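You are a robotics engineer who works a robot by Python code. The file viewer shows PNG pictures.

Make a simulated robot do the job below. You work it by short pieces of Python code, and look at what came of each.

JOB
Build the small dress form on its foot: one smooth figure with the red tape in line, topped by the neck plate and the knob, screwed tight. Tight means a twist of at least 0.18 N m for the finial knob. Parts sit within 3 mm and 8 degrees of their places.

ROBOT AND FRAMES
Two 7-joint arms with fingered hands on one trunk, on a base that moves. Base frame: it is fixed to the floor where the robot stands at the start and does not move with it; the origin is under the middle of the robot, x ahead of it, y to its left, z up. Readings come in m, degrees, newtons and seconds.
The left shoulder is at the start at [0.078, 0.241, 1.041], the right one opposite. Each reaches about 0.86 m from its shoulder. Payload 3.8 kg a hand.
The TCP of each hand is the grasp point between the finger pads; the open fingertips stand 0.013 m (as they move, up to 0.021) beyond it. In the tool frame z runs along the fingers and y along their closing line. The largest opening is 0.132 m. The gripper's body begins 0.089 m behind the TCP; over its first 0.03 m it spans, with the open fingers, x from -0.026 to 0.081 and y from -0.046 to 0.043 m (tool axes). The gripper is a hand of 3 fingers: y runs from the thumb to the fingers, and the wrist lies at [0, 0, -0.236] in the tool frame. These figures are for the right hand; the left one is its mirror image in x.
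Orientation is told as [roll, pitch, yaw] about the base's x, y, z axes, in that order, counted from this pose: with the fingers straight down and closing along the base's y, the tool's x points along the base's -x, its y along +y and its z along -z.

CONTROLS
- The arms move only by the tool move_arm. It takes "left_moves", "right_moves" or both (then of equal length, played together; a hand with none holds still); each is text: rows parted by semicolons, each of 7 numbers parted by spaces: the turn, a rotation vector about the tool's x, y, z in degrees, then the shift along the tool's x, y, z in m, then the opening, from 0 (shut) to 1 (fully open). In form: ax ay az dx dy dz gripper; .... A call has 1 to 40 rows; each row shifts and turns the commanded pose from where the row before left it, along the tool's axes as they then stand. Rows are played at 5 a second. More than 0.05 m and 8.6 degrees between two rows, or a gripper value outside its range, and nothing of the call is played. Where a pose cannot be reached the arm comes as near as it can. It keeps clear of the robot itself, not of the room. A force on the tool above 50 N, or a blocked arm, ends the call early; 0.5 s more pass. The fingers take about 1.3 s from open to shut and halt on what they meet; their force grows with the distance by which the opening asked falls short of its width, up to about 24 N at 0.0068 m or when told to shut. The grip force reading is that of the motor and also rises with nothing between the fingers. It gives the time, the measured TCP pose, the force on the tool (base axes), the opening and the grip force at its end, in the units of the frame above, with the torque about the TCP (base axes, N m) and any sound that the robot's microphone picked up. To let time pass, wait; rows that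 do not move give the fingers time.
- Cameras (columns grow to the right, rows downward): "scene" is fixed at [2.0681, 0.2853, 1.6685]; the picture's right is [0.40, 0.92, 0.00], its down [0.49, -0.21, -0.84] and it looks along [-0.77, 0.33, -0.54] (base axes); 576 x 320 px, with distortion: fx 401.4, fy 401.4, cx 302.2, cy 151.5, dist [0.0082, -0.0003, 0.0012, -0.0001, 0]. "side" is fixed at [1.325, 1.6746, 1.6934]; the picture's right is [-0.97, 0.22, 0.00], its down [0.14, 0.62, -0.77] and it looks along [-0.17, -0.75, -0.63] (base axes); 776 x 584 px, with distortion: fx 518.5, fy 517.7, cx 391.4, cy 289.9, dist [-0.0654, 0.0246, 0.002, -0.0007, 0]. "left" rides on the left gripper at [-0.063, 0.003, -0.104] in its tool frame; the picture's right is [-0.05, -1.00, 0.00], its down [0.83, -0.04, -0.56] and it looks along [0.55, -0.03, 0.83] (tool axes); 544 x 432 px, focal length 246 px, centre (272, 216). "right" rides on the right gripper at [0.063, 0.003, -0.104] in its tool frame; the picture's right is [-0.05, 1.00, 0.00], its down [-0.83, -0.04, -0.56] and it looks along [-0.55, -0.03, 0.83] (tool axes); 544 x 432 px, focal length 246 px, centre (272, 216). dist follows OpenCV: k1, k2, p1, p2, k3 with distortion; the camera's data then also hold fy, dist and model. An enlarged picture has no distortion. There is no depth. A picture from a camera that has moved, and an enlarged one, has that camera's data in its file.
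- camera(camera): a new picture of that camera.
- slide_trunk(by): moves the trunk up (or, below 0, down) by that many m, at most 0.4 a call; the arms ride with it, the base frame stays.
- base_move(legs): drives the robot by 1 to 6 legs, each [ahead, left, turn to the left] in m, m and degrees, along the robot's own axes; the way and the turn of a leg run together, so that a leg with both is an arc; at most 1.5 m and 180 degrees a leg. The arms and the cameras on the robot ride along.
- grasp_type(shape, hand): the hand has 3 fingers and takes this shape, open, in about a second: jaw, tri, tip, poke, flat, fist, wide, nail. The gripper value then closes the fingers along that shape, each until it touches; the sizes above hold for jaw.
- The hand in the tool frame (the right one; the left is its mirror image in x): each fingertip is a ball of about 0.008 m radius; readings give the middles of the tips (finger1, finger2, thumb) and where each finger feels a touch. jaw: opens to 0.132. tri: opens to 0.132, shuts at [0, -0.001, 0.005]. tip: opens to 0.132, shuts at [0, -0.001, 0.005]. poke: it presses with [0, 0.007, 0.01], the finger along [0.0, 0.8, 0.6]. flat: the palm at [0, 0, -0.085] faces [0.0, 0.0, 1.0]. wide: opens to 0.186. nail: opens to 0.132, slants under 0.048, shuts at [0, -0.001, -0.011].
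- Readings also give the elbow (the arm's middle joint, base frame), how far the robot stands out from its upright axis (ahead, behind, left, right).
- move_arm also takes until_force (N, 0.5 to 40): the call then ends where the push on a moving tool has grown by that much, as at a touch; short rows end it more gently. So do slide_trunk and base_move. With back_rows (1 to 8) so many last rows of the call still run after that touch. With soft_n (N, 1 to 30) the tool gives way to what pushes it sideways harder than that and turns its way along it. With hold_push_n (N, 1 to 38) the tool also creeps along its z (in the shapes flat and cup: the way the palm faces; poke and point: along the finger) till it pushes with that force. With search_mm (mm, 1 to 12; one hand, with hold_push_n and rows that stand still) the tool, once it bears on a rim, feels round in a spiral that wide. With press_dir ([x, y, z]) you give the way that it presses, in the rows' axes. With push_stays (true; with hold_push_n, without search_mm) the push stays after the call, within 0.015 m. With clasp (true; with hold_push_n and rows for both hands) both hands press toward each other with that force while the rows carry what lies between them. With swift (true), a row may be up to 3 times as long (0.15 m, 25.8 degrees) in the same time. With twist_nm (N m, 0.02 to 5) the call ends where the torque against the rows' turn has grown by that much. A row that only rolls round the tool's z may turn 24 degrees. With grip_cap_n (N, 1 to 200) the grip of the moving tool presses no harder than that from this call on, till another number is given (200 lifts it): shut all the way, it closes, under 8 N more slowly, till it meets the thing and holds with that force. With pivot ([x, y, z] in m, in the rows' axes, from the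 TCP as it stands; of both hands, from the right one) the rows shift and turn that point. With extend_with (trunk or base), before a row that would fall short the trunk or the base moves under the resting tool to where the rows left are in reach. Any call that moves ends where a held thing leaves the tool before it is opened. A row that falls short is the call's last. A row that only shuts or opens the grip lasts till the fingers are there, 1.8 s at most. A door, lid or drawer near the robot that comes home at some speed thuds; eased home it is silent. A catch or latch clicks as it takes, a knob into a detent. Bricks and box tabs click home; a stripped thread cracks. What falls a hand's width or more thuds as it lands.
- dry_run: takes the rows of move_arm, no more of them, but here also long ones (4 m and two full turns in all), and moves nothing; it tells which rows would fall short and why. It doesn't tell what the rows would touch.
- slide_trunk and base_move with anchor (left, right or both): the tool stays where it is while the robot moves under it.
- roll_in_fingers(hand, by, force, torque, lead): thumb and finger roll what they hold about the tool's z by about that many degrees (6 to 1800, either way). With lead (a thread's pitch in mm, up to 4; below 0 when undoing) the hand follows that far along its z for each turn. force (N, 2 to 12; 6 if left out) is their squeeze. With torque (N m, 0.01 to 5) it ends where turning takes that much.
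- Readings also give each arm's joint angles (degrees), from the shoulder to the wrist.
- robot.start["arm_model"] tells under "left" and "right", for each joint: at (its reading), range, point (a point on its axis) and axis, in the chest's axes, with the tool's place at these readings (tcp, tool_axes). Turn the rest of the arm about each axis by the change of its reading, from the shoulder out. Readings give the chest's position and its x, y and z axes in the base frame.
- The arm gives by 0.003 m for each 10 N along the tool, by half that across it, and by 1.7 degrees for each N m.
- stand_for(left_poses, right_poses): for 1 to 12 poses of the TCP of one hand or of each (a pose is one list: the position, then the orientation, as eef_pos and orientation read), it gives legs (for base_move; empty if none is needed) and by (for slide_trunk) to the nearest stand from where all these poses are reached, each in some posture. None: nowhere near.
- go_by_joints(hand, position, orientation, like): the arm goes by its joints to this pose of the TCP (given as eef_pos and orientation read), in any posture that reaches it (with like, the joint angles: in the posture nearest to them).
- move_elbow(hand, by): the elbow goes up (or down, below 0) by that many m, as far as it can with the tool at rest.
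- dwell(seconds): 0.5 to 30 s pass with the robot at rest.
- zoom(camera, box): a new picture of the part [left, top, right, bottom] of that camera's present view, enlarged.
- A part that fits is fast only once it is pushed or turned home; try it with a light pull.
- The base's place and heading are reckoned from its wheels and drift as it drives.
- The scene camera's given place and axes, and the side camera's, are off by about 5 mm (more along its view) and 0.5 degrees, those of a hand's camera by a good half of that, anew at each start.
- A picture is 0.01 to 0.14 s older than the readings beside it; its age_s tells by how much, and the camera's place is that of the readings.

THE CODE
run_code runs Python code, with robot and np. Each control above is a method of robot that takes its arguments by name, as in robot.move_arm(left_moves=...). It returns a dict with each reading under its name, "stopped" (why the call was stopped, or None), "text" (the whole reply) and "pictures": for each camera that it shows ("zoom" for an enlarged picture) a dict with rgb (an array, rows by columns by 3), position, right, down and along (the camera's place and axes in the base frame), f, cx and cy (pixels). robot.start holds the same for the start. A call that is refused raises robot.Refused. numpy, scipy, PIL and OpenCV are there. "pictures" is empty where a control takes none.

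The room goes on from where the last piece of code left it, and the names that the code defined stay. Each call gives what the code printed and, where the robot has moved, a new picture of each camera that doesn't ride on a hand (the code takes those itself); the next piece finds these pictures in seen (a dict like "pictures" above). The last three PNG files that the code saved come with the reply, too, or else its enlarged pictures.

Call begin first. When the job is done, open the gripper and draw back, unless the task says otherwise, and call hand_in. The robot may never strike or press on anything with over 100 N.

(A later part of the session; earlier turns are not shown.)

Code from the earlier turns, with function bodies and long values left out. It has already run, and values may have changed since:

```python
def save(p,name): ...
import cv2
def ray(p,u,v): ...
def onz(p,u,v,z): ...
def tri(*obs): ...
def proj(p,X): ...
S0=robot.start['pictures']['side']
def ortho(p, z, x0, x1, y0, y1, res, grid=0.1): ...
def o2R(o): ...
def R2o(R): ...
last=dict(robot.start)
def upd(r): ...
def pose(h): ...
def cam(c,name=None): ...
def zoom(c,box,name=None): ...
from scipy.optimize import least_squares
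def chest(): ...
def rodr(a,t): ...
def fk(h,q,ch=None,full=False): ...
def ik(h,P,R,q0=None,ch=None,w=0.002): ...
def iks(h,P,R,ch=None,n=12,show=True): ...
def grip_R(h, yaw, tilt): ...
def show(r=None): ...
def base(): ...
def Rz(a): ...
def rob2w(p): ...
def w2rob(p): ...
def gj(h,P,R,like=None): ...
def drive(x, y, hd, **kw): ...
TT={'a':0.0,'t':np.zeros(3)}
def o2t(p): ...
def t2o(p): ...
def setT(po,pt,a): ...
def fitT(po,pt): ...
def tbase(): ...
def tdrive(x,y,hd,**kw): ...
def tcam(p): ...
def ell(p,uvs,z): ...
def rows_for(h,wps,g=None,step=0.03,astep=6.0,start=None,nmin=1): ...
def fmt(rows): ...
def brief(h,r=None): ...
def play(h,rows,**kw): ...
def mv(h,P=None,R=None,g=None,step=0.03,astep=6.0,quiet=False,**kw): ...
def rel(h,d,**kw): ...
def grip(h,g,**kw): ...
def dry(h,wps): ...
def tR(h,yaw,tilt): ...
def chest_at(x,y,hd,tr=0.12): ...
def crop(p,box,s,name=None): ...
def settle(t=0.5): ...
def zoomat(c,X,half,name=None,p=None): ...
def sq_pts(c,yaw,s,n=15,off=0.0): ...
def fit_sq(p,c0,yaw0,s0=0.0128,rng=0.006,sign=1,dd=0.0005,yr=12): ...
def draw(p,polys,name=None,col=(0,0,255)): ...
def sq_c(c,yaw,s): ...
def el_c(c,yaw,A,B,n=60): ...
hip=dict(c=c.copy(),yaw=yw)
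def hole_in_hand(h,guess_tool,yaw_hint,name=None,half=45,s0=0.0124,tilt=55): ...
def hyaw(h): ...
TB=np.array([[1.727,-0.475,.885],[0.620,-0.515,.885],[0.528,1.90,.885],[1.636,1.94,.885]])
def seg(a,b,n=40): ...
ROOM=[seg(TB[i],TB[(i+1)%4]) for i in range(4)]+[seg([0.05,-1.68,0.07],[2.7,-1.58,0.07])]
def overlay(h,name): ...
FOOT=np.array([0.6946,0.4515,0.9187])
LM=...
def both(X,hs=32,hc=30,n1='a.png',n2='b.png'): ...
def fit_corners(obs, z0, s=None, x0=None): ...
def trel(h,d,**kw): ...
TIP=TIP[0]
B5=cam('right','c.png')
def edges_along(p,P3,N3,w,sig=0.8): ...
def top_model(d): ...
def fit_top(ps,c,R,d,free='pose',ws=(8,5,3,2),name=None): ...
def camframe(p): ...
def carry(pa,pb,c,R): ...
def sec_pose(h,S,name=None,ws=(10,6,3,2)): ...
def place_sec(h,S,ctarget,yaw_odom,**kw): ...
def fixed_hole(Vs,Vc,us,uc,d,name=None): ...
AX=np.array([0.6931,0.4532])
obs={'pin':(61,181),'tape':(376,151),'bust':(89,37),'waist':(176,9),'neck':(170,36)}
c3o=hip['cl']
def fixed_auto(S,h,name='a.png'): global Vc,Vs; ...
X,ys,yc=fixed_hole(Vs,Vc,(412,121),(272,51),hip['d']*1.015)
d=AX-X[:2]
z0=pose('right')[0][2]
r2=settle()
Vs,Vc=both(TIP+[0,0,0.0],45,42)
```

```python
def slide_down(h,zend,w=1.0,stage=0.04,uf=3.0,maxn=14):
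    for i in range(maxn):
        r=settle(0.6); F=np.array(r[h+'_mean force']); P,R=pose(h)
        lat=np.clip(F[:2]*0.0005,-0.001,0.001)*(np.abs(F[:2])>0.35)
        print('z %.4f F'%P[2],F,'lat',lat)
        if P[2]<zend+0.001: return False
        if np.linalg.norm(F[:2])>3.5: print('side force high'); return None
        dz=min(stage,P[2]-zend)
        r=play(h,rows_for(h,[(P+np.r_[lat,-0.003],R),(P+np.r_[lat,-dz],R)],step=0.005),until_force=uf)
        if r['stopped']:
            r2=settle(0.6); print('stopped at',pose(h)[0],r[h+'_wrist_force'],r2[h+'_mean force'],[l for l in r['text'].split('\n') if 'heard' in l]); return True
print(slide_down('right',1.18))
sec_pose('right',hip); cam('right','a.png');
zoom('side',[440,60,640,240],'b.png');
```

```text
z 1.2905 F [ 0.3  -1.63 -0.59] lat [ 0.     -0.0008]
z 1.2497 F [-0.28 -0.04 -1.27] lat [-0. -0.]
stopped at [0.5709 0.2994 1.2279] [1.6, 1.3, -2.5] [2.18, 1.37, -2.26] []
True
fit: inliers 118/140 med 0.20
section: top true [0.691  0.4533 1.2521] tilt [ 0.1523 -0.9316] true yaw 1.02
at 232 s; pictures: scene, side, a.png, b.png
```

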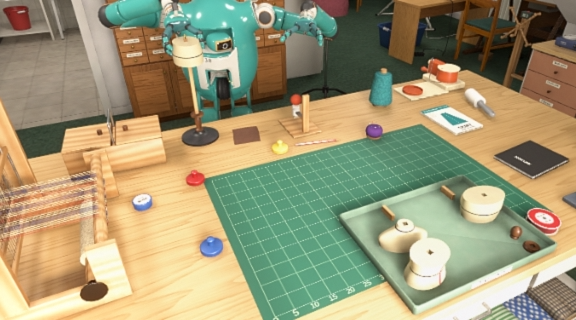

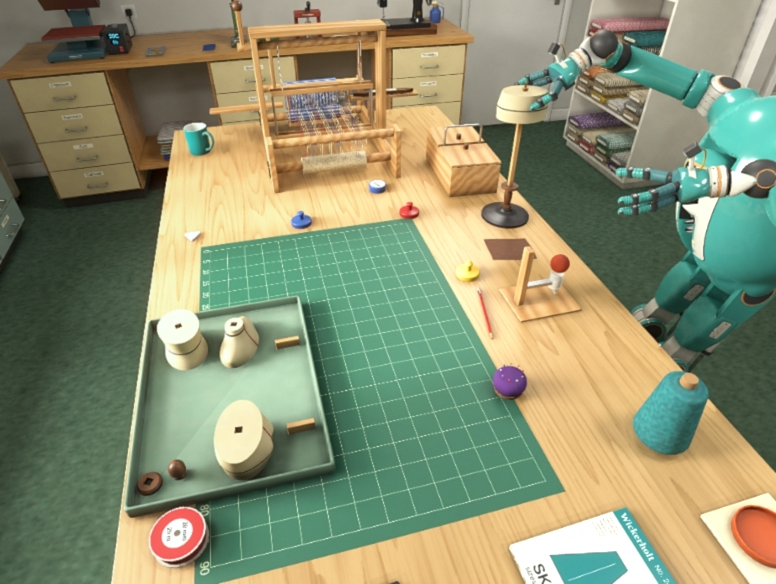

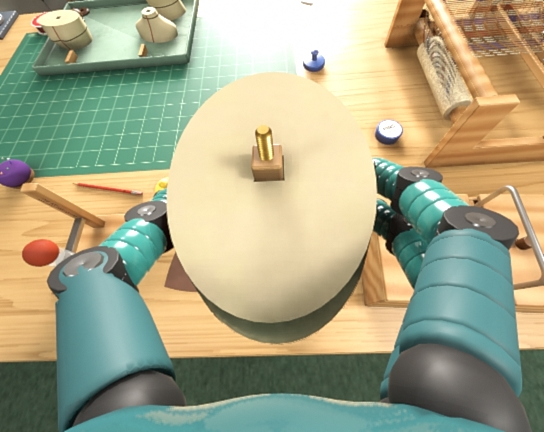

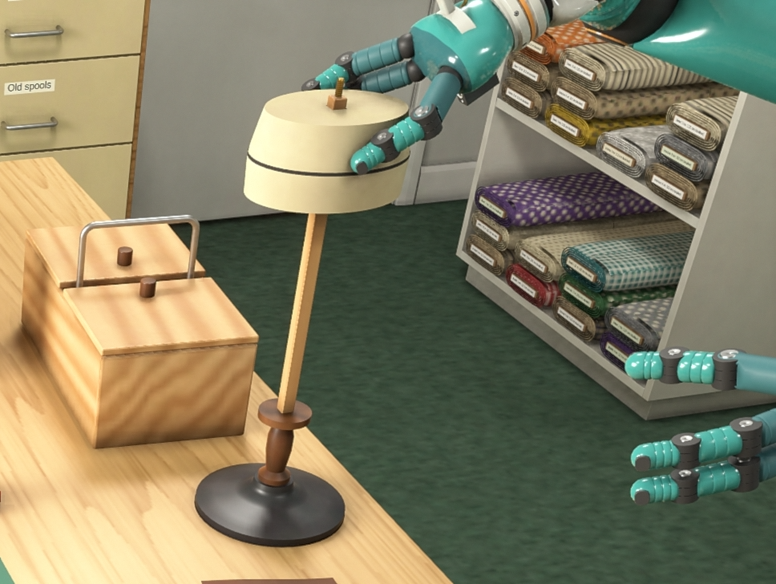

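```python
def heard(r): return [l for l in r['text'].split('\n') if 'heard' in l]
def slide_soft(h,zend,stage=0.05,uf=4.5,maxn=10):
    for i in range(maxn):
        r=settle(0.6); F=np.array(r[h+'_mean force']); P,R=pose(h)
        lat=np.clip(F[:2]*0.0005,-0.001,0.001)*(np.abs(F[:2])>0.35)
        print('P',P,'F',F,'ori',last[h+'_orientation'])
        if P[2]<zend+0.0015: return False
        if np.linalg.norm(F[:2])>4: print('side force high'); return None
        if np.any(lat): play(h,rows_for(h,[(P+np.r_[lat,0],R)])); P,R=pose(h)
        dz=min(stage,P[2]-zend)
        r=play(h,rows_for(h,[(P+[0,0,-dz],R)],step=0.005),until_force=uf,soft_n=1)
        if heard(r): print(heard(r))
        if r['stopped']:
            r2=settle(0.6); print('stopped at',pose(h)[0],r[h+'_wrist_force'],r2[h+'_mean force'],r['stopped'][:80]); return True
print(slide_soft('right',1.13))
cam('right','a.png');
zoom('side',[440,60,640,240],'b.png');
```

```text
P [0.5709 0.2994 1.2279] F [ 1.53  1.25 -2.49] ori [-2.1, 57.5, -170.6]
P [0.5703 0.3012 1.1808] F [ 0.97 -0.59 -1.23] ori [-2.2, 57.5, -170.7]
P [0.5706 0.2997 1.1309] F [ 1.57 -0.09 -0.53] ori [-2.3, 57.6, -170.7]
False
at 240 s; pictures: scene, side, a.png, b.png
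```

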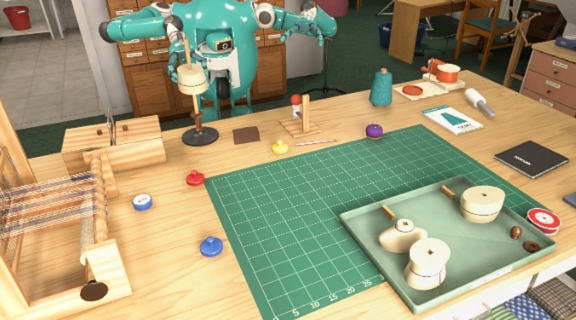

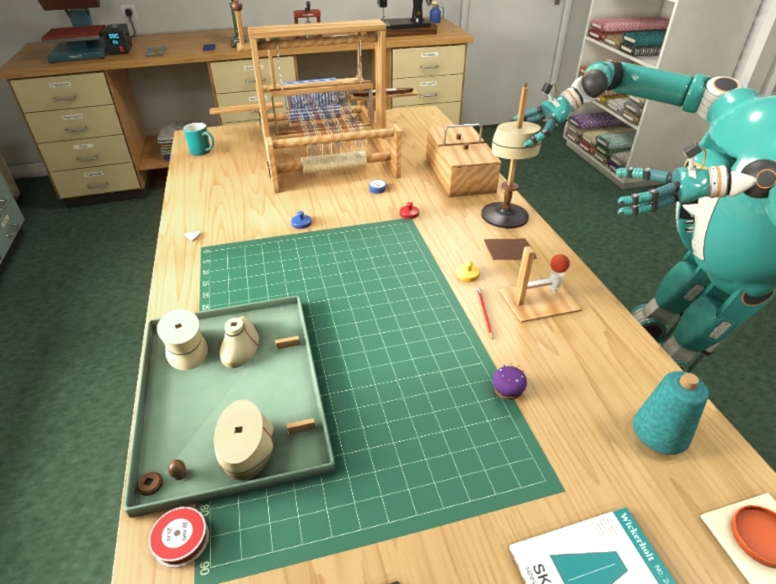

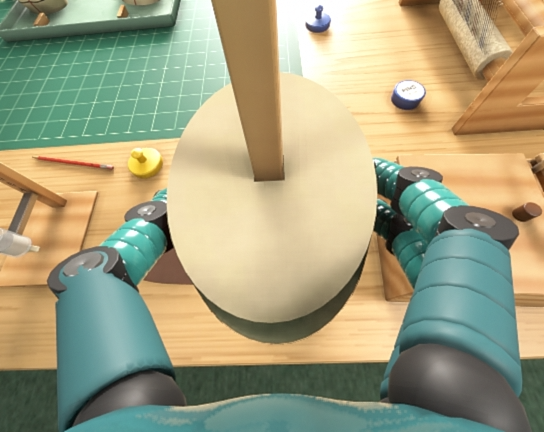

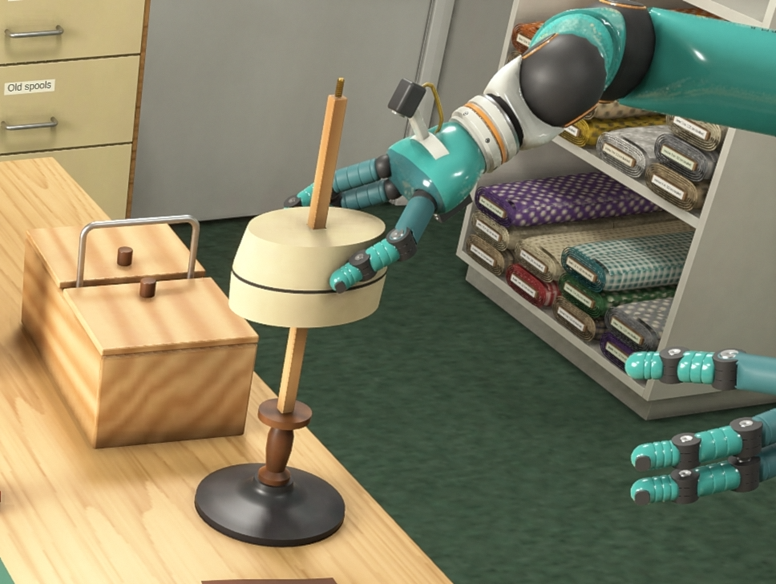

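```python
print(slide_soft('right',1.015,stage=0.04,uf=5))
brief('right')
Vs,Vc=both(FOOT+[0,0,0.08],60,56)
```

```text
P [0.5706 0.2997 1.1309] F [ 1.36  0.08 -0.48] ori [-2.3, 57.6, -170.7]
P [0.5709 0.3005 1.0903] F [-0.44 -0.31 -0.77] ori [-2.2, 57.6, -170.7]
P [0.5707 0.3009 1.0488] F [-0.37  0.16 -1.27] ori [-2.0, 57.5, -170.7]
stopped at [0.5708 0.3012 1.0248] [0.0, 0.1, 1.3] [-0.01, 0.25, 0.98] stopped in row 7 (right hand): the force on the tool changed by as much as was a
True
right odom [0.5708 0.3012 1.0248] true [0.6866 0.4542 1.0248] ori [-2.0, 57.9, -170.6] F [0.3, 0.3, 1.5] T [-0.05, 0.03, 0.01] w 0.0851 gf 24.1 q [78, 47, -62, 102, 32, -60, 154] stop: None
at 250 s; pictures: scene, side, a.png, b.png
```

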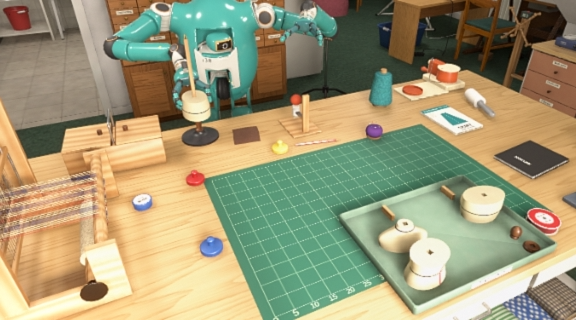

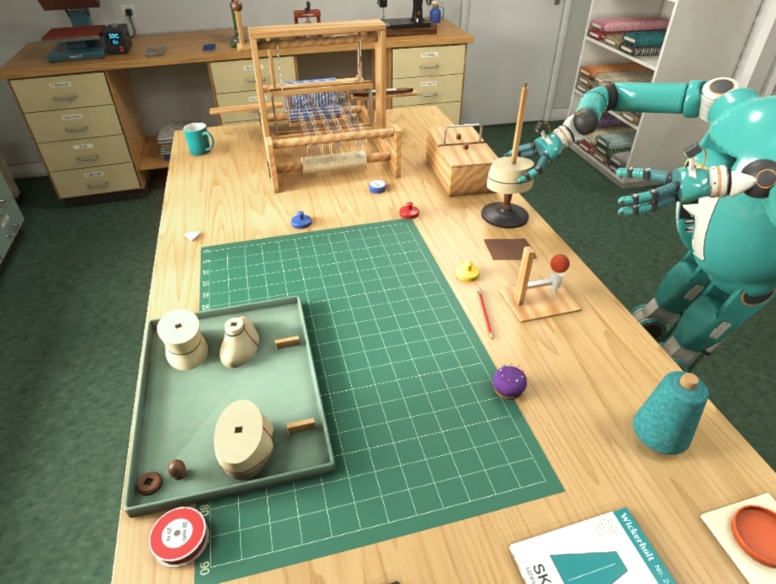

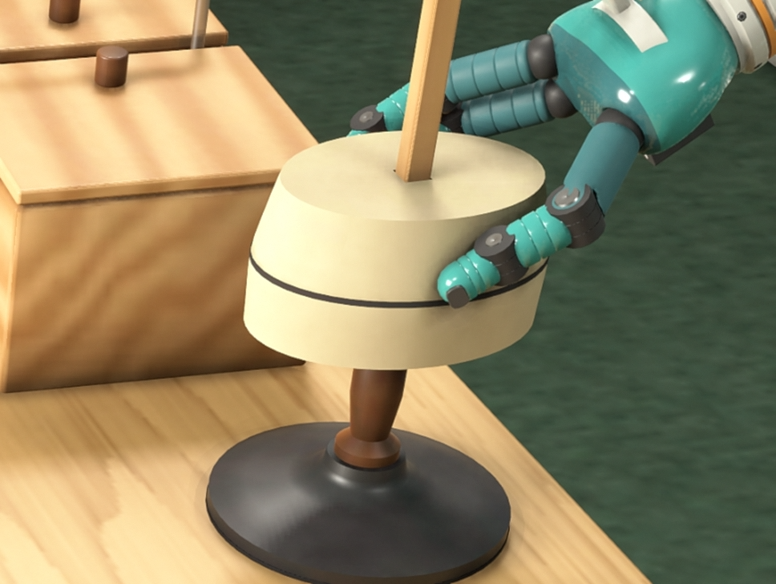

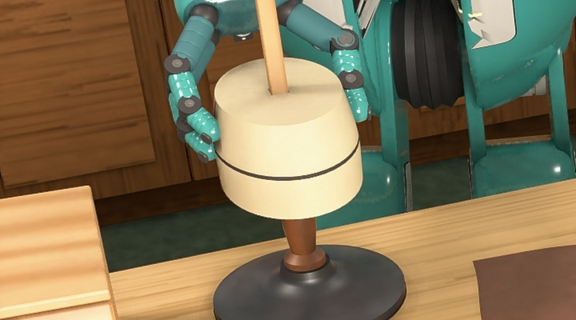

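```python
r=grip('right',0.92); print(heard(r))
P,R=pose('right'); hd=R[:,2].copy(); hd[2]=0; hd/=np.linalg.norm(hd)
mv('right',P-hd*0.11+[0,0,0.06],step=0.015,until_force=3)
tdrive(-0.05,0.66,None)
def carry_pose(h,P=None,yaw=0,tilt=62,g=None):
    b,a=base(); s=1 if h=='left' else -1
    P=[0.55,0.19*s,1.07] if P is None else P
    mv(h,rob2w(P),grip_R(h,a+yaw,tilt),g=g,step=0.025,astep=5,quiet=True)
    r=upd(robot.move_elbow(hand=h,by=-0.35)); brief(h,r)
carry_pose('right',[0.55,-0.19,1.1],tilt=75,g=1.0); carry_pose('left',[0.58,0.19,1.15],tilt=85,g=1.0); show()
Vs,Vc=both(FOOT+[0,0,0.08],60,56)
```

```text
right odom [0.5709 0.3012 1.0246] true [0.6867 0.4542 1.0246] ori [-2.0, 57.9, -170.6] F [0.3, -0.6, 0.5] T [0.06, -0.01, 0.02] w 0.1212 gf 0.0 q [78, 47, -62, 102, 32, -60, 154] stop: None
[]
right odom [0.4632 0.2795 1.0851] true [0.5769 0.4496 1.0851] ori [-2.0, 57.9, -170.7] F [0.1, -0.1, -0.1] T [-0.01, 0.0, 0.02] w 0.1213 gf 0.1 q [73, 57, -50, 128, 38, -77, 156] stop: None
drive -> [-0.1817, 0.3928, -6.8] None
  true (array([-0.0425,  0.6619]), np.float64(-15.754212602567748))
   MISS [-0.0035  0.002  -0.0001] 0.3
right odom [0.3385 0.1407 1.0995] true [0.4322 0.3319 1.0995] ori [-0.1, 74.9, 172.8] F [-0.5, 0.6, -0.3] T [0.01, 0.02, 0.0] w 0.1317 gf 0.0 q [36, 4, -2, 132, -9, -84, 100] stop: None
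left odom [0.4168 0.5146 1.1501] true [0.5677 0.689  1.1501] ori [0.1, -85.0, -6.9] F [-0.4, 0.7, 0.1] T [0.0, 0.0, -0.02] w 0.1321 gf 0.1 q [40, 6, 0, 128, -8, -73, 100] stop: None
t 265.7 stopped None base [-0.1819, 0.3928, -6.8] out [0.597, 0.28, 0.309, 0.306] trunk [-0.474, 0.008]
  left [0.4168, 0.5146, 1.1501] [0.1, -85.0, -6.9] F [-0.4, 0.7, 0.1] T [0.0, 0.0, -0.02] w 0.1321 gf 0.1 q [39.8, 5.6, 0.3, 127.9, -8.0, -73.0, 99.8]
  right [0.3387, 0.1413, 1.0997] [-0.2, 75.1, 172.8] F [-0.5, -0.3, 0.2] T [0.01, -0.01, 0.0] w 0.1317 gf 0.0 q [36.2, 3.8, -2.2, 132.3, -9.1, -83.9, 99.7]
at 266 s; pictures: scene, side, a.png, b.png
```

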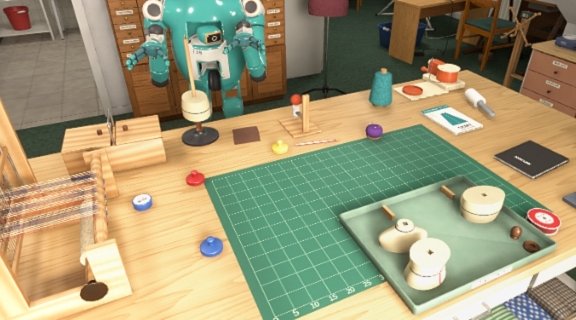

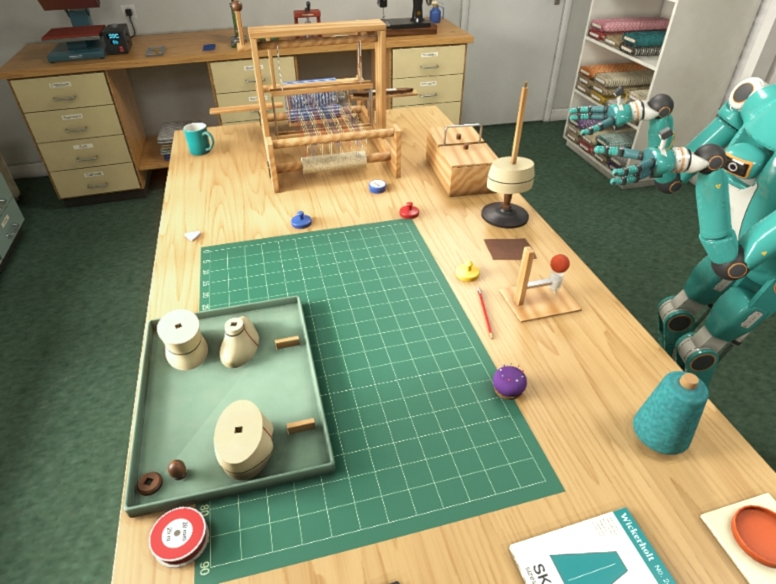

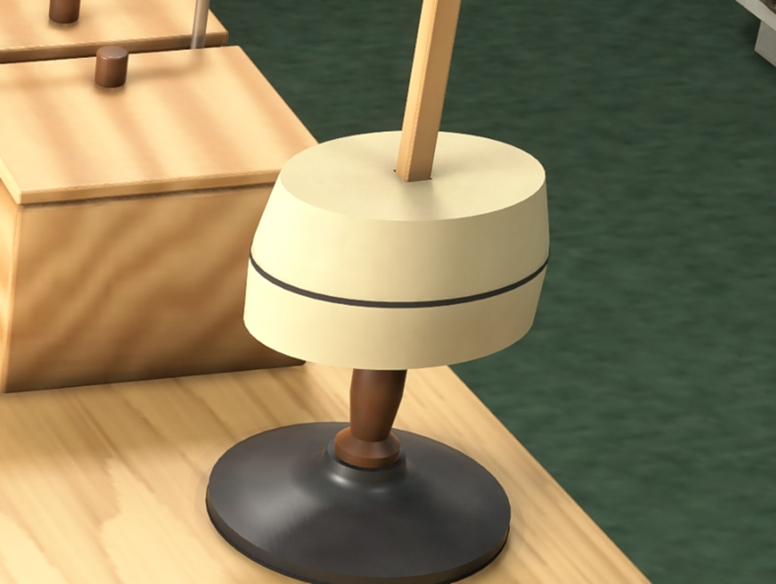

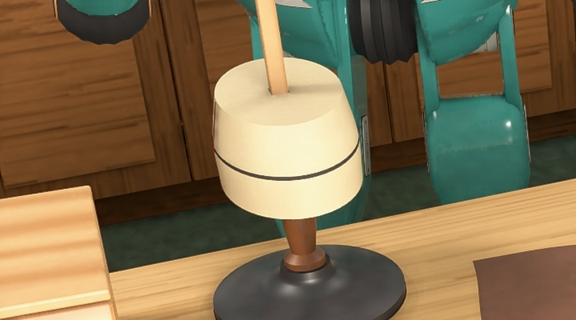

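```python
tdrive(-0.15,0.66,-88)
tdrive(-0.02,-0.8,-40)
tdrive(0.0,-1.07,2)
pl=overlay('left','a.png')
```

```text
drive -> [-0.2813, 0.3694, -82.5] None
  true (array([-0.1445,  0.6542]), np.float64(-91.45421260256776))
drive -> [0.0723, -1.0001, -28.5] None
  true (array([-0.0084, -0.7536]), np.float64(-37.454212602567765))
drive -> [0.1264, -1.3035, 11.1] None
  true (array([-0.0021, -1.0617]), np.float64(2.1457873974322297))
at 285 s; pictures: scene, side, a.png
```

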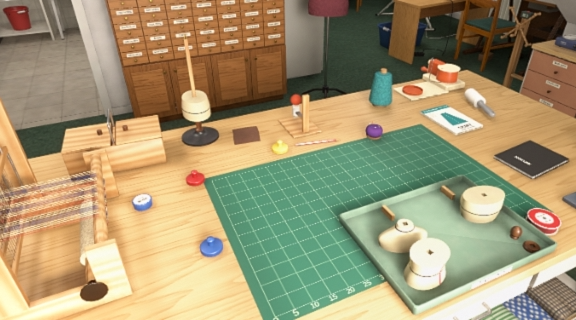

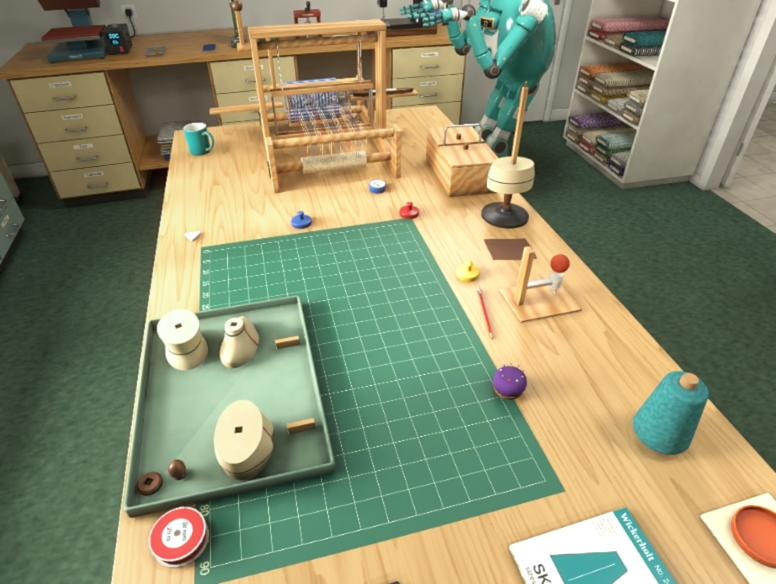

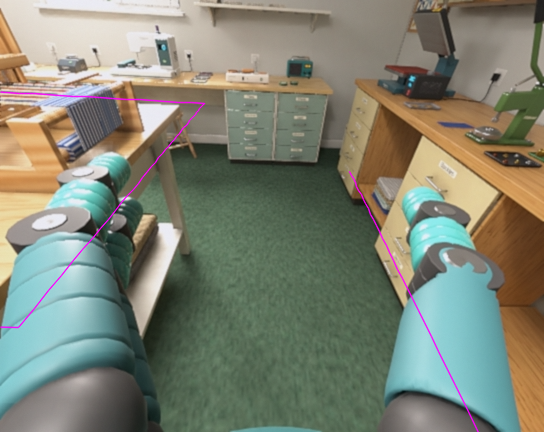

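```python
def relocate(p,pts=(),lines=()):
    # pts: (uv, X); lines: (uv, A, B) pixel lies on the 3D line AB
    a0=TT['a']; t0=TT['t'].copy(); b,_=base(); bt=o2t(np.r_[b,0])
    def setx(x): setT(b,bt[:2]+x[:2],a0+x[2])
    def f(x):
        setx(x); q=tcam(p); out=[]
        for uv,X in pts: out+=list(proj(q,X)[0]-uv)
        for uv,A,B in lines:
            o,d=ray(q,*uv); n=np.cross(np.array(A)-o,np.array(B)-o); out.append(d@n/np.linalg.norm(n)*q['f'])
        return np.array(out+list(x[:2]*8)+[x[2]*0.1])
    r=least_squares(f,np.zeros(3),x_scale=[.05,.05,2]); setx(r.x); print('shift',r.x,'res',np.round(r.fun[:-3],1),tbase())
tl=tcam(pl)
print(onz(tl,181,104,.885),onz(tl,188,253,0),onz(tl,356,81,.885),onz(tl,543,203,.885),onz(tl,376,246,.07),onz(tl,338,171,.07),onz(tl,350,196,.07))
Zq=zoom('side',[0,0,480,210],'b.png')
```

```text
[ 1.6859 -0.379   0.885 ] [ 1.552  -0.3105  0.    ] [ 2.5845 -1.4042  0.885 ] [ 1.0214 -1.5409  0.885 ] [ 1.6634 -1.5491  0.07  ] [ 2.6945 -1.4658  0.07  ] [ 2.254  -1.4954  0.07  ]
at 285 s; pictures: b.png
```

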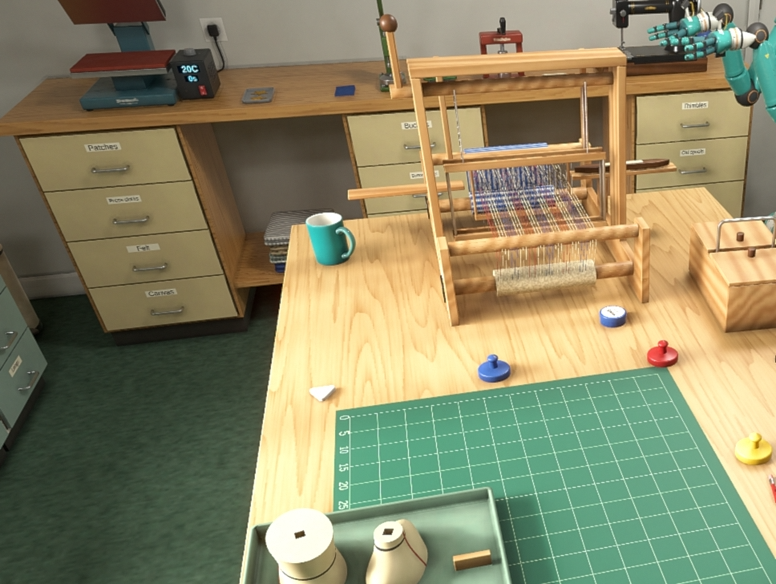

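```python
SBL=onz(Zq,104,334,0.07); SBR=onz(Zq,248,318,0.07); print(SBL,SBR,onz(Zq,292,225,.885),onz(Zq,705,187,.885),onz(Zq,0,124,.885),onz(Zq,700,80,.885))
LM.update(sbl=SBL,sbr=SBR)
SB0=np.array([0.02,-1.70,0.07]); 
SB0[1]=SBR[1]-(SBR[0]-0.02)*np.tan(np.radians(2.17))
relocate(pl,[((181,104),TB[0]),((338,171),SBL),((350,196),SBR)],[((376,246),SB0,SBR)])
ROOM[4]=seg(SB0,SBL)
pl=overlay('left','a.png')
```

```text
[ 2.7696 -1.6345  0.07  ] [ 2.2189 -1.6459  0.07  ] [ 1.7279 -0.4768  0.885 ] [ 0.619  -0.5016  0.885 ] [ 2.7779 -1.6182  0.885 ] [ 0.2913 -1.6513  0.885 ]
shift [ 0.0014 -0.0309 -2.5853] res [-1.9 -0.8 -0.3 -4.4  2.5  1.  -1.5] (array([-0.0008, -1.0927]), np.float64(-0.43946977799956244))
at 285 s; pictures: a.png
```

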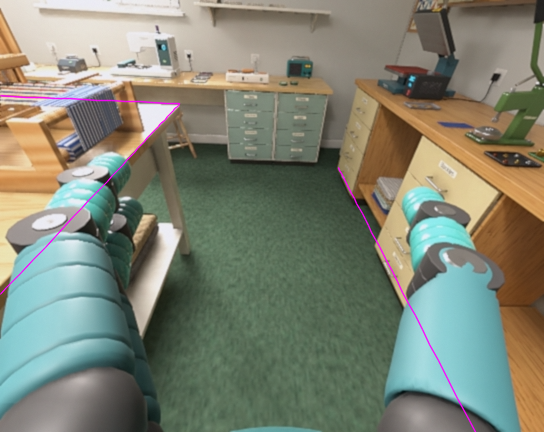

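```python
sift=cv2.SIFT_create(nfeatures=2500,contrastThreshold=0.02); bf=cv2.BFMatcher()
def feats(p):
    g=cv2.cvtColor(np.asarray(p['rgb']).astype(np.uint8),cv2.COLOR_RGB2GRAY); k,d=sift.detectAndCompute(g,None)
    return np.array([x.pt for x in k]),d
def match(d1,d2,r=0.8): return [(m.queryIdx,m.trainIdx) for m,n in bf.knnMatch(d1,d2,k=2) if m.distance<r*n.distance]
MAP={'X':np.zeros((0,3)),'D':np.zeros((0,128),np.float32)}
def add_key(pa=None,pb=None):
    pa=tcam(cam('left') if pa is None else pa); pb=tcam(cam('right') if pb is None else pb)
    ka,da=feats(pa); kb,db=feats(pb); X=[];D=[]
    for i,j in match(da,db,0.85):
        x,e=tri((pa,*ka[i]),(pb,*kb[j])); dep=(x-pa['position'])@pa['along']
        if 0.35<dep<4 and e[0]<0.006*dep+0.002 and -0.1<x[2]<2.4: X+=[x,x]; D+=[da[i],db[j]]
    print('key points',len(X)//2)
    if X: MAP['X']=np.vstack([MAP['X'],X]); MAP['D']=np.vstack([MAP['D'],D]).astype(np.float32)
def autoloc(hs=('left','right')):
    obs=[]
    for h in hs:
        p=cam(h); q=tcam(p); k,d=feats(p); uv=proj(q,MAP['X']); dep=(MAP['X']-q['position'])@q['along']
        vis=np.where((dep>0.3)&(uv[:,0]>-60)&(uv[:,0]<604)&(uv[:,1]>-60)&(uv[:,1]<490))[0]
        if len(vis)<3: continue
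        for ms in bf.knnMatch(MAP['D'][vis],d,k=2):
            if ms[0].distance<0.8*ms[1].distance and np.linalg.norm(k[ms[0].trainIdx]-uv[vis[ms[0].queryIdx]])<80: obs.append((p,MAP['X'][vis[ms[0].queryIdx]],k[ms[0].trainIdx]))
    if len(obs)<10: print('autoloc: too few',len(obs)); return False
    a0=TT['a']; t0=TT['t'].copy(); b,_=base(); bt=o2t(np.r_[b,0]); groups={}
    for p,X,uv in obs: groups.setdefault(id(p),[p,[],[]]); groups[id(p)][1].append(X); groups[id(p)][2].append(uv)
    def f(x):
        setT(b,bt[:2]+x[:2],a0+x[2]); return np.concatenate([(proj(tcam(p),np.array(X))-np.array(uv)).ravel() for p,X,uv in groups.values()])
    x=np.zeros(3)
    for fs in (15,5,2): x=least_squares(f,x,x_scale=[.05,.05,2],loss='cauchy',f_scale=fs).x
    e=np.linalg.norm(f(x).reshape(-1,2),axis=1); n=(e<3).sum()
    if n<10: TT['a']=a0; TT['t']=t0; print('autoloc: no fit',n,len(e)); return False
    print('autoloc shift',x,'inliers',n,len(e),tbase()); return True
add_key()
tdrive(2.08,-1.02,45)
tdrive(2.17,-0.85,91)
pl=overlay('left','a.png')
```

```text
key points 71
drive -> [2.1194, -0.8152, 57.4] None
  true (array([ 2.0496, -1.0129]), np.float64(45.86053022200042))
drive -> [2.1989, -0.6426, 102.5] None
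  true (array([ 2.1621, -0.8597]), np.float64(90.96053022200044))
at 301 s; pictures: scene, side, a.png
```

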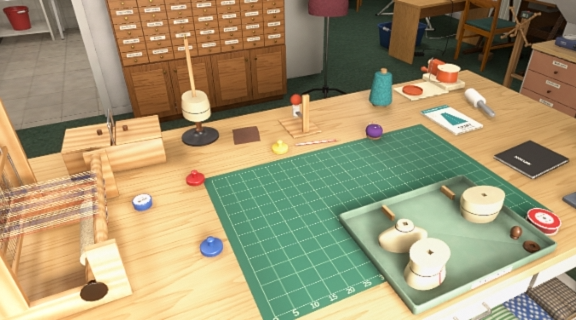

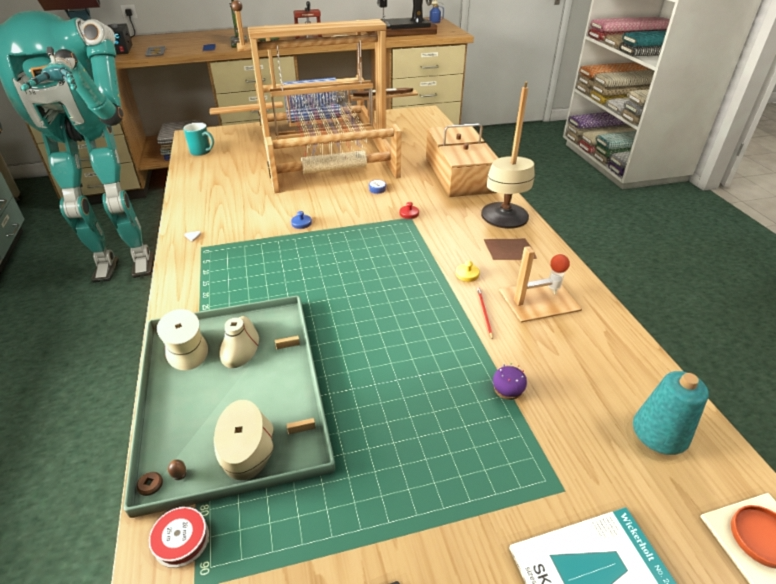

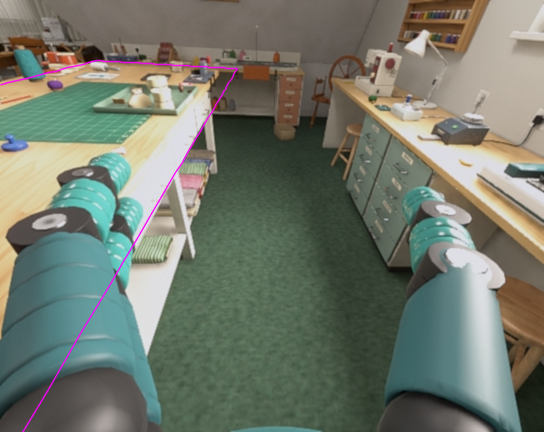

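```python
LM.update(matc=onz(S0,202,248,.887),chalk=onz(S0,193,236,.89),bluebase=onz(S0,301,221,.895),c4=np.array([1.6611,0.7299,0.9138]),c1=np.array([1.3285,0.7216,0.9132]))
relocate(pl,[((127,142),LM['matc']),((55,84),LM['pin']),((15,146),LM['bluebase']),((177,110),LM['c4']),((93,106),LM['c1'])])
pl=overlay('left','b.png'); add_key()
tdrive(2.2,0.0,91)
tdrive(2.2,0.85,180)
pl=cam('left','a.png'); pr=cam('right','c.png')
```

```text
shift [ 0.0284  0.0335 -2.2638] res [-1.9  1.6 -1.7 -1.2  0.1 -0.5  2.6 -1.8  1.4 -1.3] (array([ 2.1905, -0.8262]), np.float64(88.69668120512375))
key points 83
drive -> [2.0066, 0.0988, 107.2] None
  true (array([ 2.1806, -0.0604]), np.float64(93.39668120512374))
drive -> [1.8136, 0.9822, -163.0] None
  true (array([2.204 , 0.8436]), np.float64(-176.80331879487625))
at 314 s; pictures: scene, side, b.png, a.png, c.png
```

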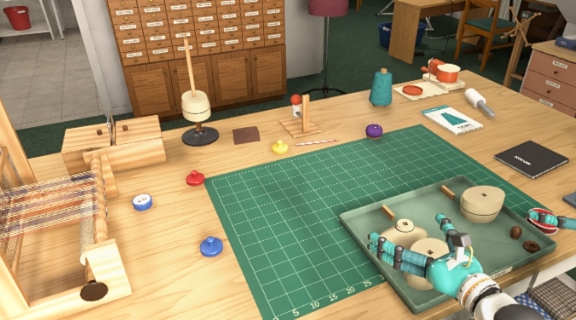

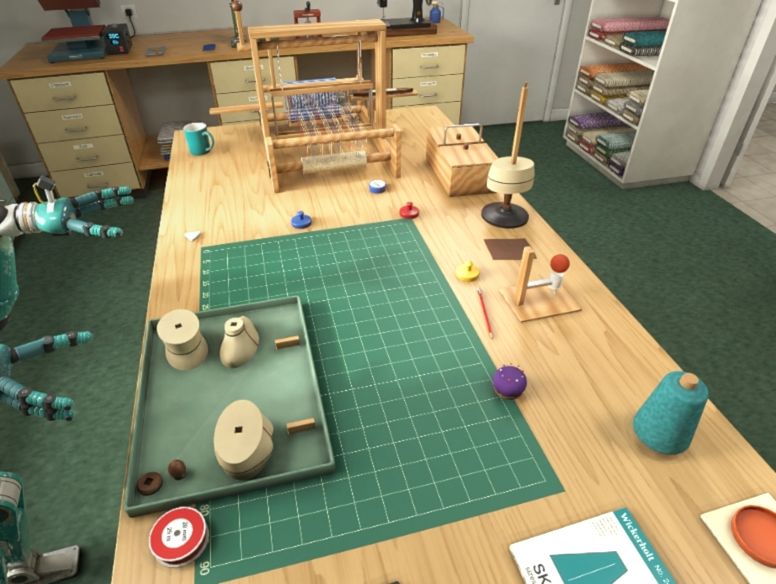

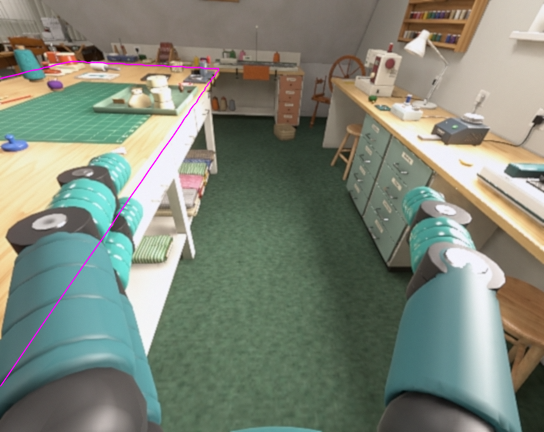

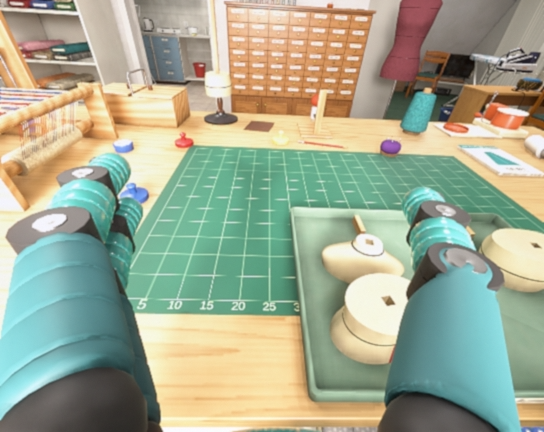

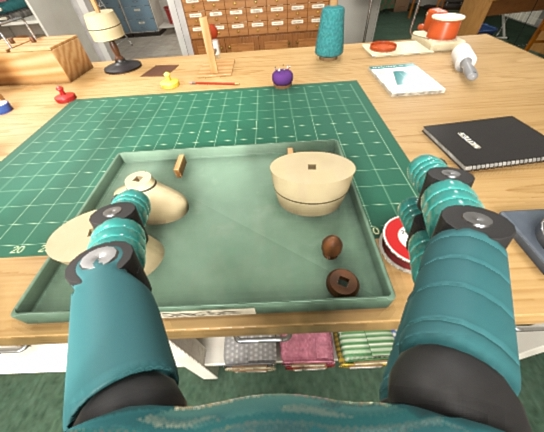

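```python
LM['plate']=np.array([1.6175,1.1336,0.8975])
relocate(pr,[((312,167),LM['bust']),((342,283),LM['plate']),((137,178),LM['neck']),((283,76),LM['pin']),((121,60),LM['foot'])])
add_key(pl,pr)
b,a=base()
for h in ('left','right'): upd(robot.move_elbow(hand=h,by=0.2))
mv('right',rob2w([0.48,-0.3,1.13]),grip_R('right',a+45,55),astep=5)
mv('left',rob2w([0.48,0.15,1.10]),grip_R('left',a-75,55),astep=5)
tdrive(2.05,0.80,180)
mv('left',t2o([1.585,0.78,1.08]),tR('left',102,55)); settle()
W1=cam('left','a.png')
mv('left',t2o([1.575,0.84,1.03]),tR('left',102,55)); settle()
W2=cam('left','b.png')
```

```text
shift [ 0.0238  0.0443 -1.0489] res [ 1.  -1.7  1.6  0.7 -3.5 -1.   1.1 -1.6 -1.  -5.2] (array([2.2278, 0.8879]), np.float64(-177.8521955317079))
key points 33
right odom [1.2639 1.1281 1.1294] true [1.7338 1.1698 1.1294] ori [-0.1, 55.2, 62.3] F [-0.1, 0.8, -0.3] T [-0.01, -0.01, 0.0] w 0.1317 gf 0.0 q [32, 102, -15, 113, 126, -40, 63] stop: None
   MISS [-0.0031 -0.0007 -0.0006] 0.4
left odom [1.3987 0.7003 1.1004] true [1.7545 0.7218 1.1004] ori [0.3, -55.0, 121.6] F [0.3, -0.4, -0.1] T [0.01, 0.02, 0.0] w 0.1321 gf 0.0 q [65, 78, -43, 107, 126, -53, 49] stop: None
drive -> [1.6745, 0.8553, -164.7] None
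  true (array([2.0608, 0.8009]), np.float64(-179.5521955317079))
left odom [1.2174 0.7139 1.0764] true [1.5827 0.7814 1.0764] ori [0.1, -54.8, 116.9] F [0.3, -0.2, 0.0] T [0.0, -0.01, -0.01] w 0.1321 gf 0.0 q [76, 63, -54, 109, 108, -46, 67] stop: None
   MISS [-0.0026  0.0008 -0.0036] 0.2
left odom [1.196  0.7704 1.0314] true [1.5765 0.8415 1.0314] ori [-0.8, -55.1, 117.5] F [0.8, -0.5, 0.4] T [-0.01, -0.01, 0.01] w 0.1321 gf 0.1 q [77, 53, -60, 106, 98, -41, 73] stop: None
at 331 s; pictures: scene, side, a.png, b.png
```

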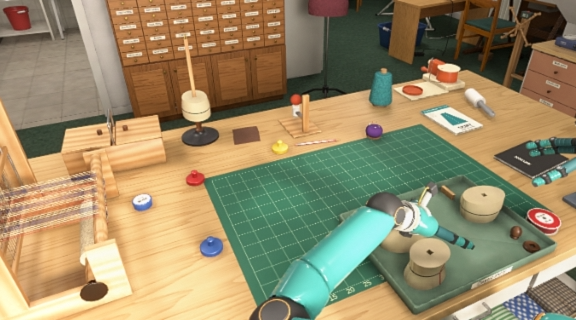

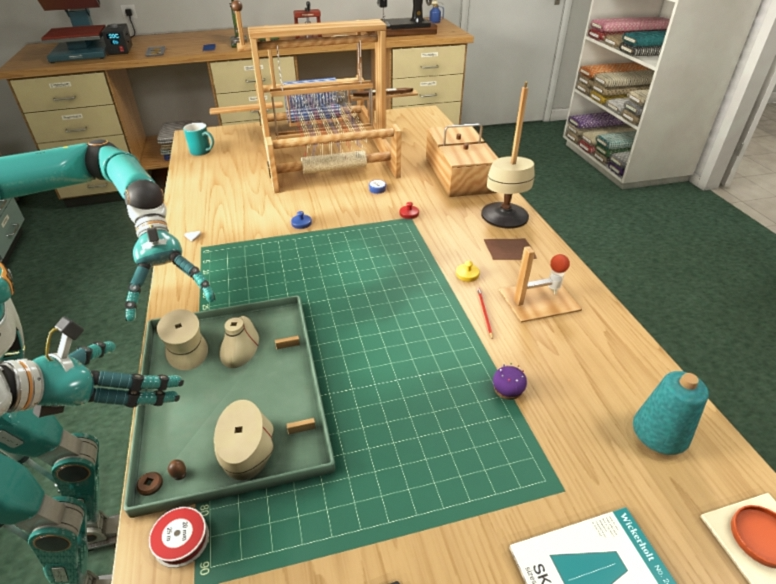

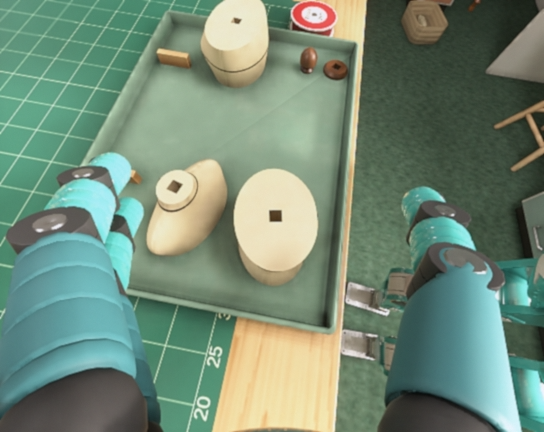

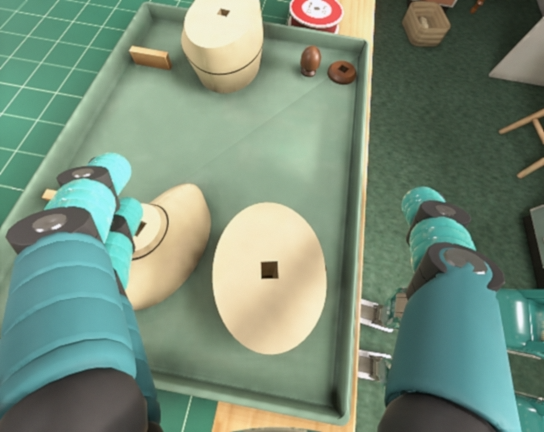

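```python
X,e=tri((W1,275.5,215.5),(W2,269.5,270)); print(X,e,o2t(X))
c,R,d=fit_top(W2,X,Rz(102-TT['a']),[0.108,0.082,0.012,0],'flat'); print(c,d)
c,R,d=fit_top([W2,W1],c,R,d,'flatz',ws=(4,3,2),name='c.png'); yw=np.degrees(np.arctan2(R[1,0],R[0,0])); print(c,d,yw,yw+TT['a'])
print('neck',o2t(onz(W1,175,186,0.951)), Rz(-yw)@(onz(W1,175,186,0.951)-c))
for uv in [(226,190),(222,172),(215,215),(200,240),(180,255)]: print(Rz(-yw)@(onz(W1,*uv,0.89)-c))
waist=dict(c=c,yaw=yw,d=d,R=R)
Rg=grip_R('left',yw,55); Pg=c+[0,0,-0.034]-Rg[:,2]*0.005
mv('left',Pg+[0,0,0.07],Rg,g=0.78); grip('left',0.78)
mv('left',Pg+[0,0,0.03],Rg,step=0.008,until_force=2.5); settle(); brief('left')
W3=cam('left','a.png')
zoom('side',[130,270,290,390],'b.png');
```

```text
[1.2057 0.7507 0.9653] [0.0, 0.0] [1.5809 0.82   0.9653]
fit: inliers 152/152 med 0.14
[1.2053 0.7508 0.9653] [ 0.1059  0.0813  0.011  -0.0002]
fit: inliers 302/304 med 0.19
[1.2052 0.7511 0.9638] [ 0.1069  0.0822  0.0109 -0.0003] 121.30928089537167 106.45708536366377
neck [1.4689 0.8312 0.951 ] [ 0.0419  0.1039 -0.0128]
[ 0.0673  0.0587 -0.0738]
[ 0.0952  0.0647 -0.0738]
[ 0.0317  0.072  -0.0738]
[-0.0009  0.0892 -0.0738]
[-0.0188  0.1119 -0.0738]
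left odom [1.2077 0.7453 1.005 ] true [1.5814 0.8142 1.005 ] ori [0.5, -55.2, 120.5] F [0.9, -0.1, -0.5] T [0.01, -0.03, -0.02] w 0.1099 gf 1.6 q [74, 58, -63, 111, 91, -36, 79] stop: None
   MISS [ 0.0004 -0.0023  0.0024] 0.5
left odom [1.2075 0.7455 1.005 ] true [1.5812 0.8145 1.005 ] ori [0.5, -55.0, 120.6] F [0.5, 0.9, -0.6] T [-0.01, 0.0, 0.02] w 0.1018 gf 0.1 q [74, 58, -63, 111, 91, -36, 79] stop: None
left odom [1.2086 0.7479 0.9634] true [1.5829 0.8165 0.9634] ori [-0.1, -54.8, 121.6] F [-0.2, -0.5, -0.1] T [0.01, -0.01, -0.02] w 0.101 gf 0.1 q [70, 56, -65, 110, 87, -33, 78] stop: None
left odom [1.2084 0.7482 0.9617] true [1.5828 0.8168 0.9617] ori [-0.1, -54.8, 121.6] F [-0.2, 0.0, 0.2] T [0.04, 0.02, 0.03] w 0.101 gf 0.1 q [70, 55, -65, 110, 87, -33, 78] stop: None
at 335 s; pictures: scene, side, c.png, a.png, b.png
```

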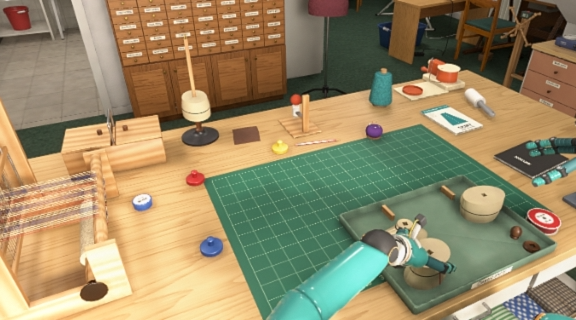

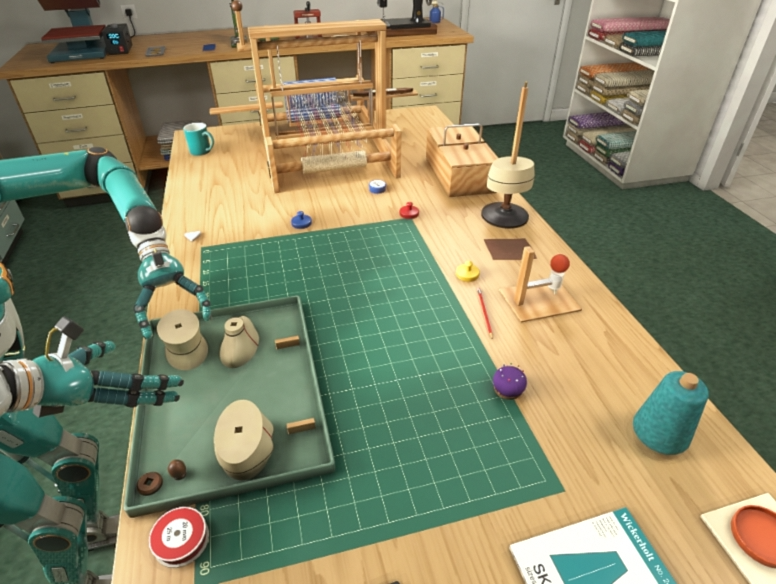

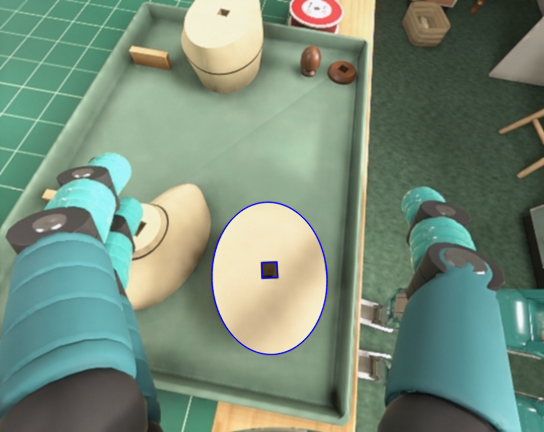

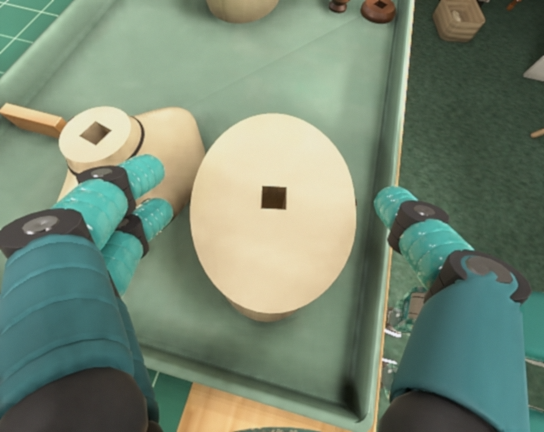

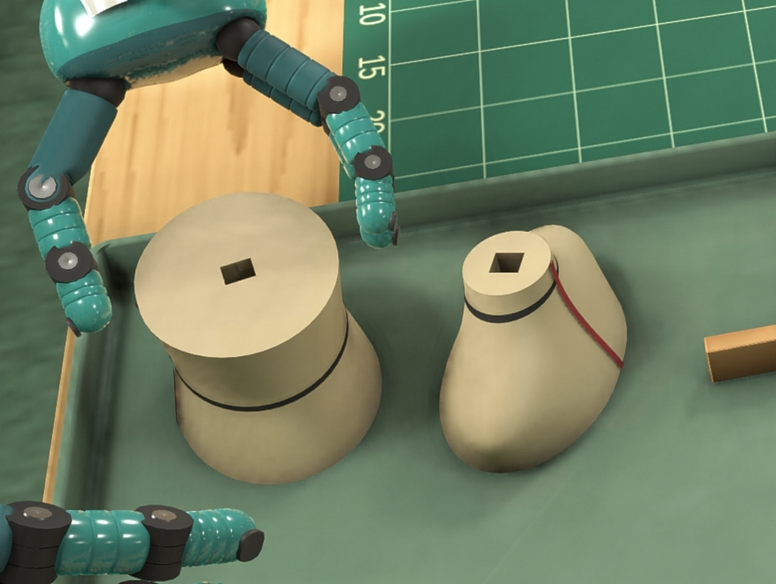

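```python
def take_section(h,S,depth,tilt=55):
    Rg=grip_R(h,S['yaw'],tilt); Pg=S['c']+[0,0,-depth]-Rg[:,2]*0.005
    r=mv(h,Pg,Rg,step=0.006,until_force=2.5); settle()
    if r['stopped']: return False
    p=cam(h); c,R,d=fit_top(p,S['c'],S['R'],S['d'],'flat',ws=(8,5,3,2)); print(c,d,c-S['c'])
    S.update(ref=p,cref=c,Rref=R,d=d); S.pop('p',None); S.pop('cl',None); S.pop('Rl',None)
    grip(h,0.0,grip_cap_n=7); r=grip(h,0.0,grip_cap_n=200); settle(); print(r.get(h+'_touch'))
    sec_pose(h,S)
    r=rel(h,[0,0,0.025],step=0.006); r=settle(0.8); print(r[h+'_mean force'])
    sec_pose(h,S,'a.png'); return True
take_section('left',waist,0.037)
zoom('side',[130,270,290,390],'b.png');
```

```text
left odom [1.2057 0.7471 0.9299] true [1.5799 0.8165 0.9299] ori [0.4, -55.2, 121.0] F [1.0, 0.1, -0.7] T [0.03, -0.03, 0.03] w 0.101 gf 0.1 q [67, 54, -66, 107, 85, -30, 75] stop: None
fit: inliers 150/152 med 0.22
[1.2073 0.749  0.9638] [ 0.1037  0.0795  0.0116 -0.0003] [ 0.0021 -0.0021  0.    ]
left odom [1.2057 0.747  0.93  ] true [1.5799 0.8164 0.93  ] ori [0.4, -55.2, 121.0] F [0.5, 0.6, 1.2] T [-0.03, 0.05, 0.0] w 0.0711 gf 7.5 q [67, 54, -66, 107, 85, -30, 75] stop: None
left odom [1.2057 0.747  0.93  ] true [1.5799 0.8164 0.93  ] ori [0.4, -55.2, 121.0] F [0.3, -0.3, 0.0] T [-0.03, 0.05, 0.0] w 0.0666 gf 24.4 q [67, 54, -66, 107, 85, -31, 75] stop: None
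[[-0.0123, 0.035, 0.0052], [0.012, 0.0344, 0.0058], [-0.0017, -0.0391, 0.0044]]
fit: inliers 148/152 med 0.24
section: top true [1.5821 0.8176 0.9643] tilt [-0.208  -0.0884] true yaw 106.28
left odom [1.2074 0.747  0.9551] true [1.5815 0.8159 0.9551] ori [0.5, -55.3, 121.2] F [-0.7, 0.2, 1.1] T [-0.02, -0.04, -0.03] w 0.0666 gf 23.7 q [70, 55, -66, 109, 87, -32, 78] stop: None
[-0.07, 0.18, -0.79]
fit: inliers 142/152 med 0.24
section: top true [1.5819 0.8185 0.9898] tilt [-0.0285 -0.5763] true yaw 106.31
at 343 s; pictures: scene, side, a.png, b.png
```

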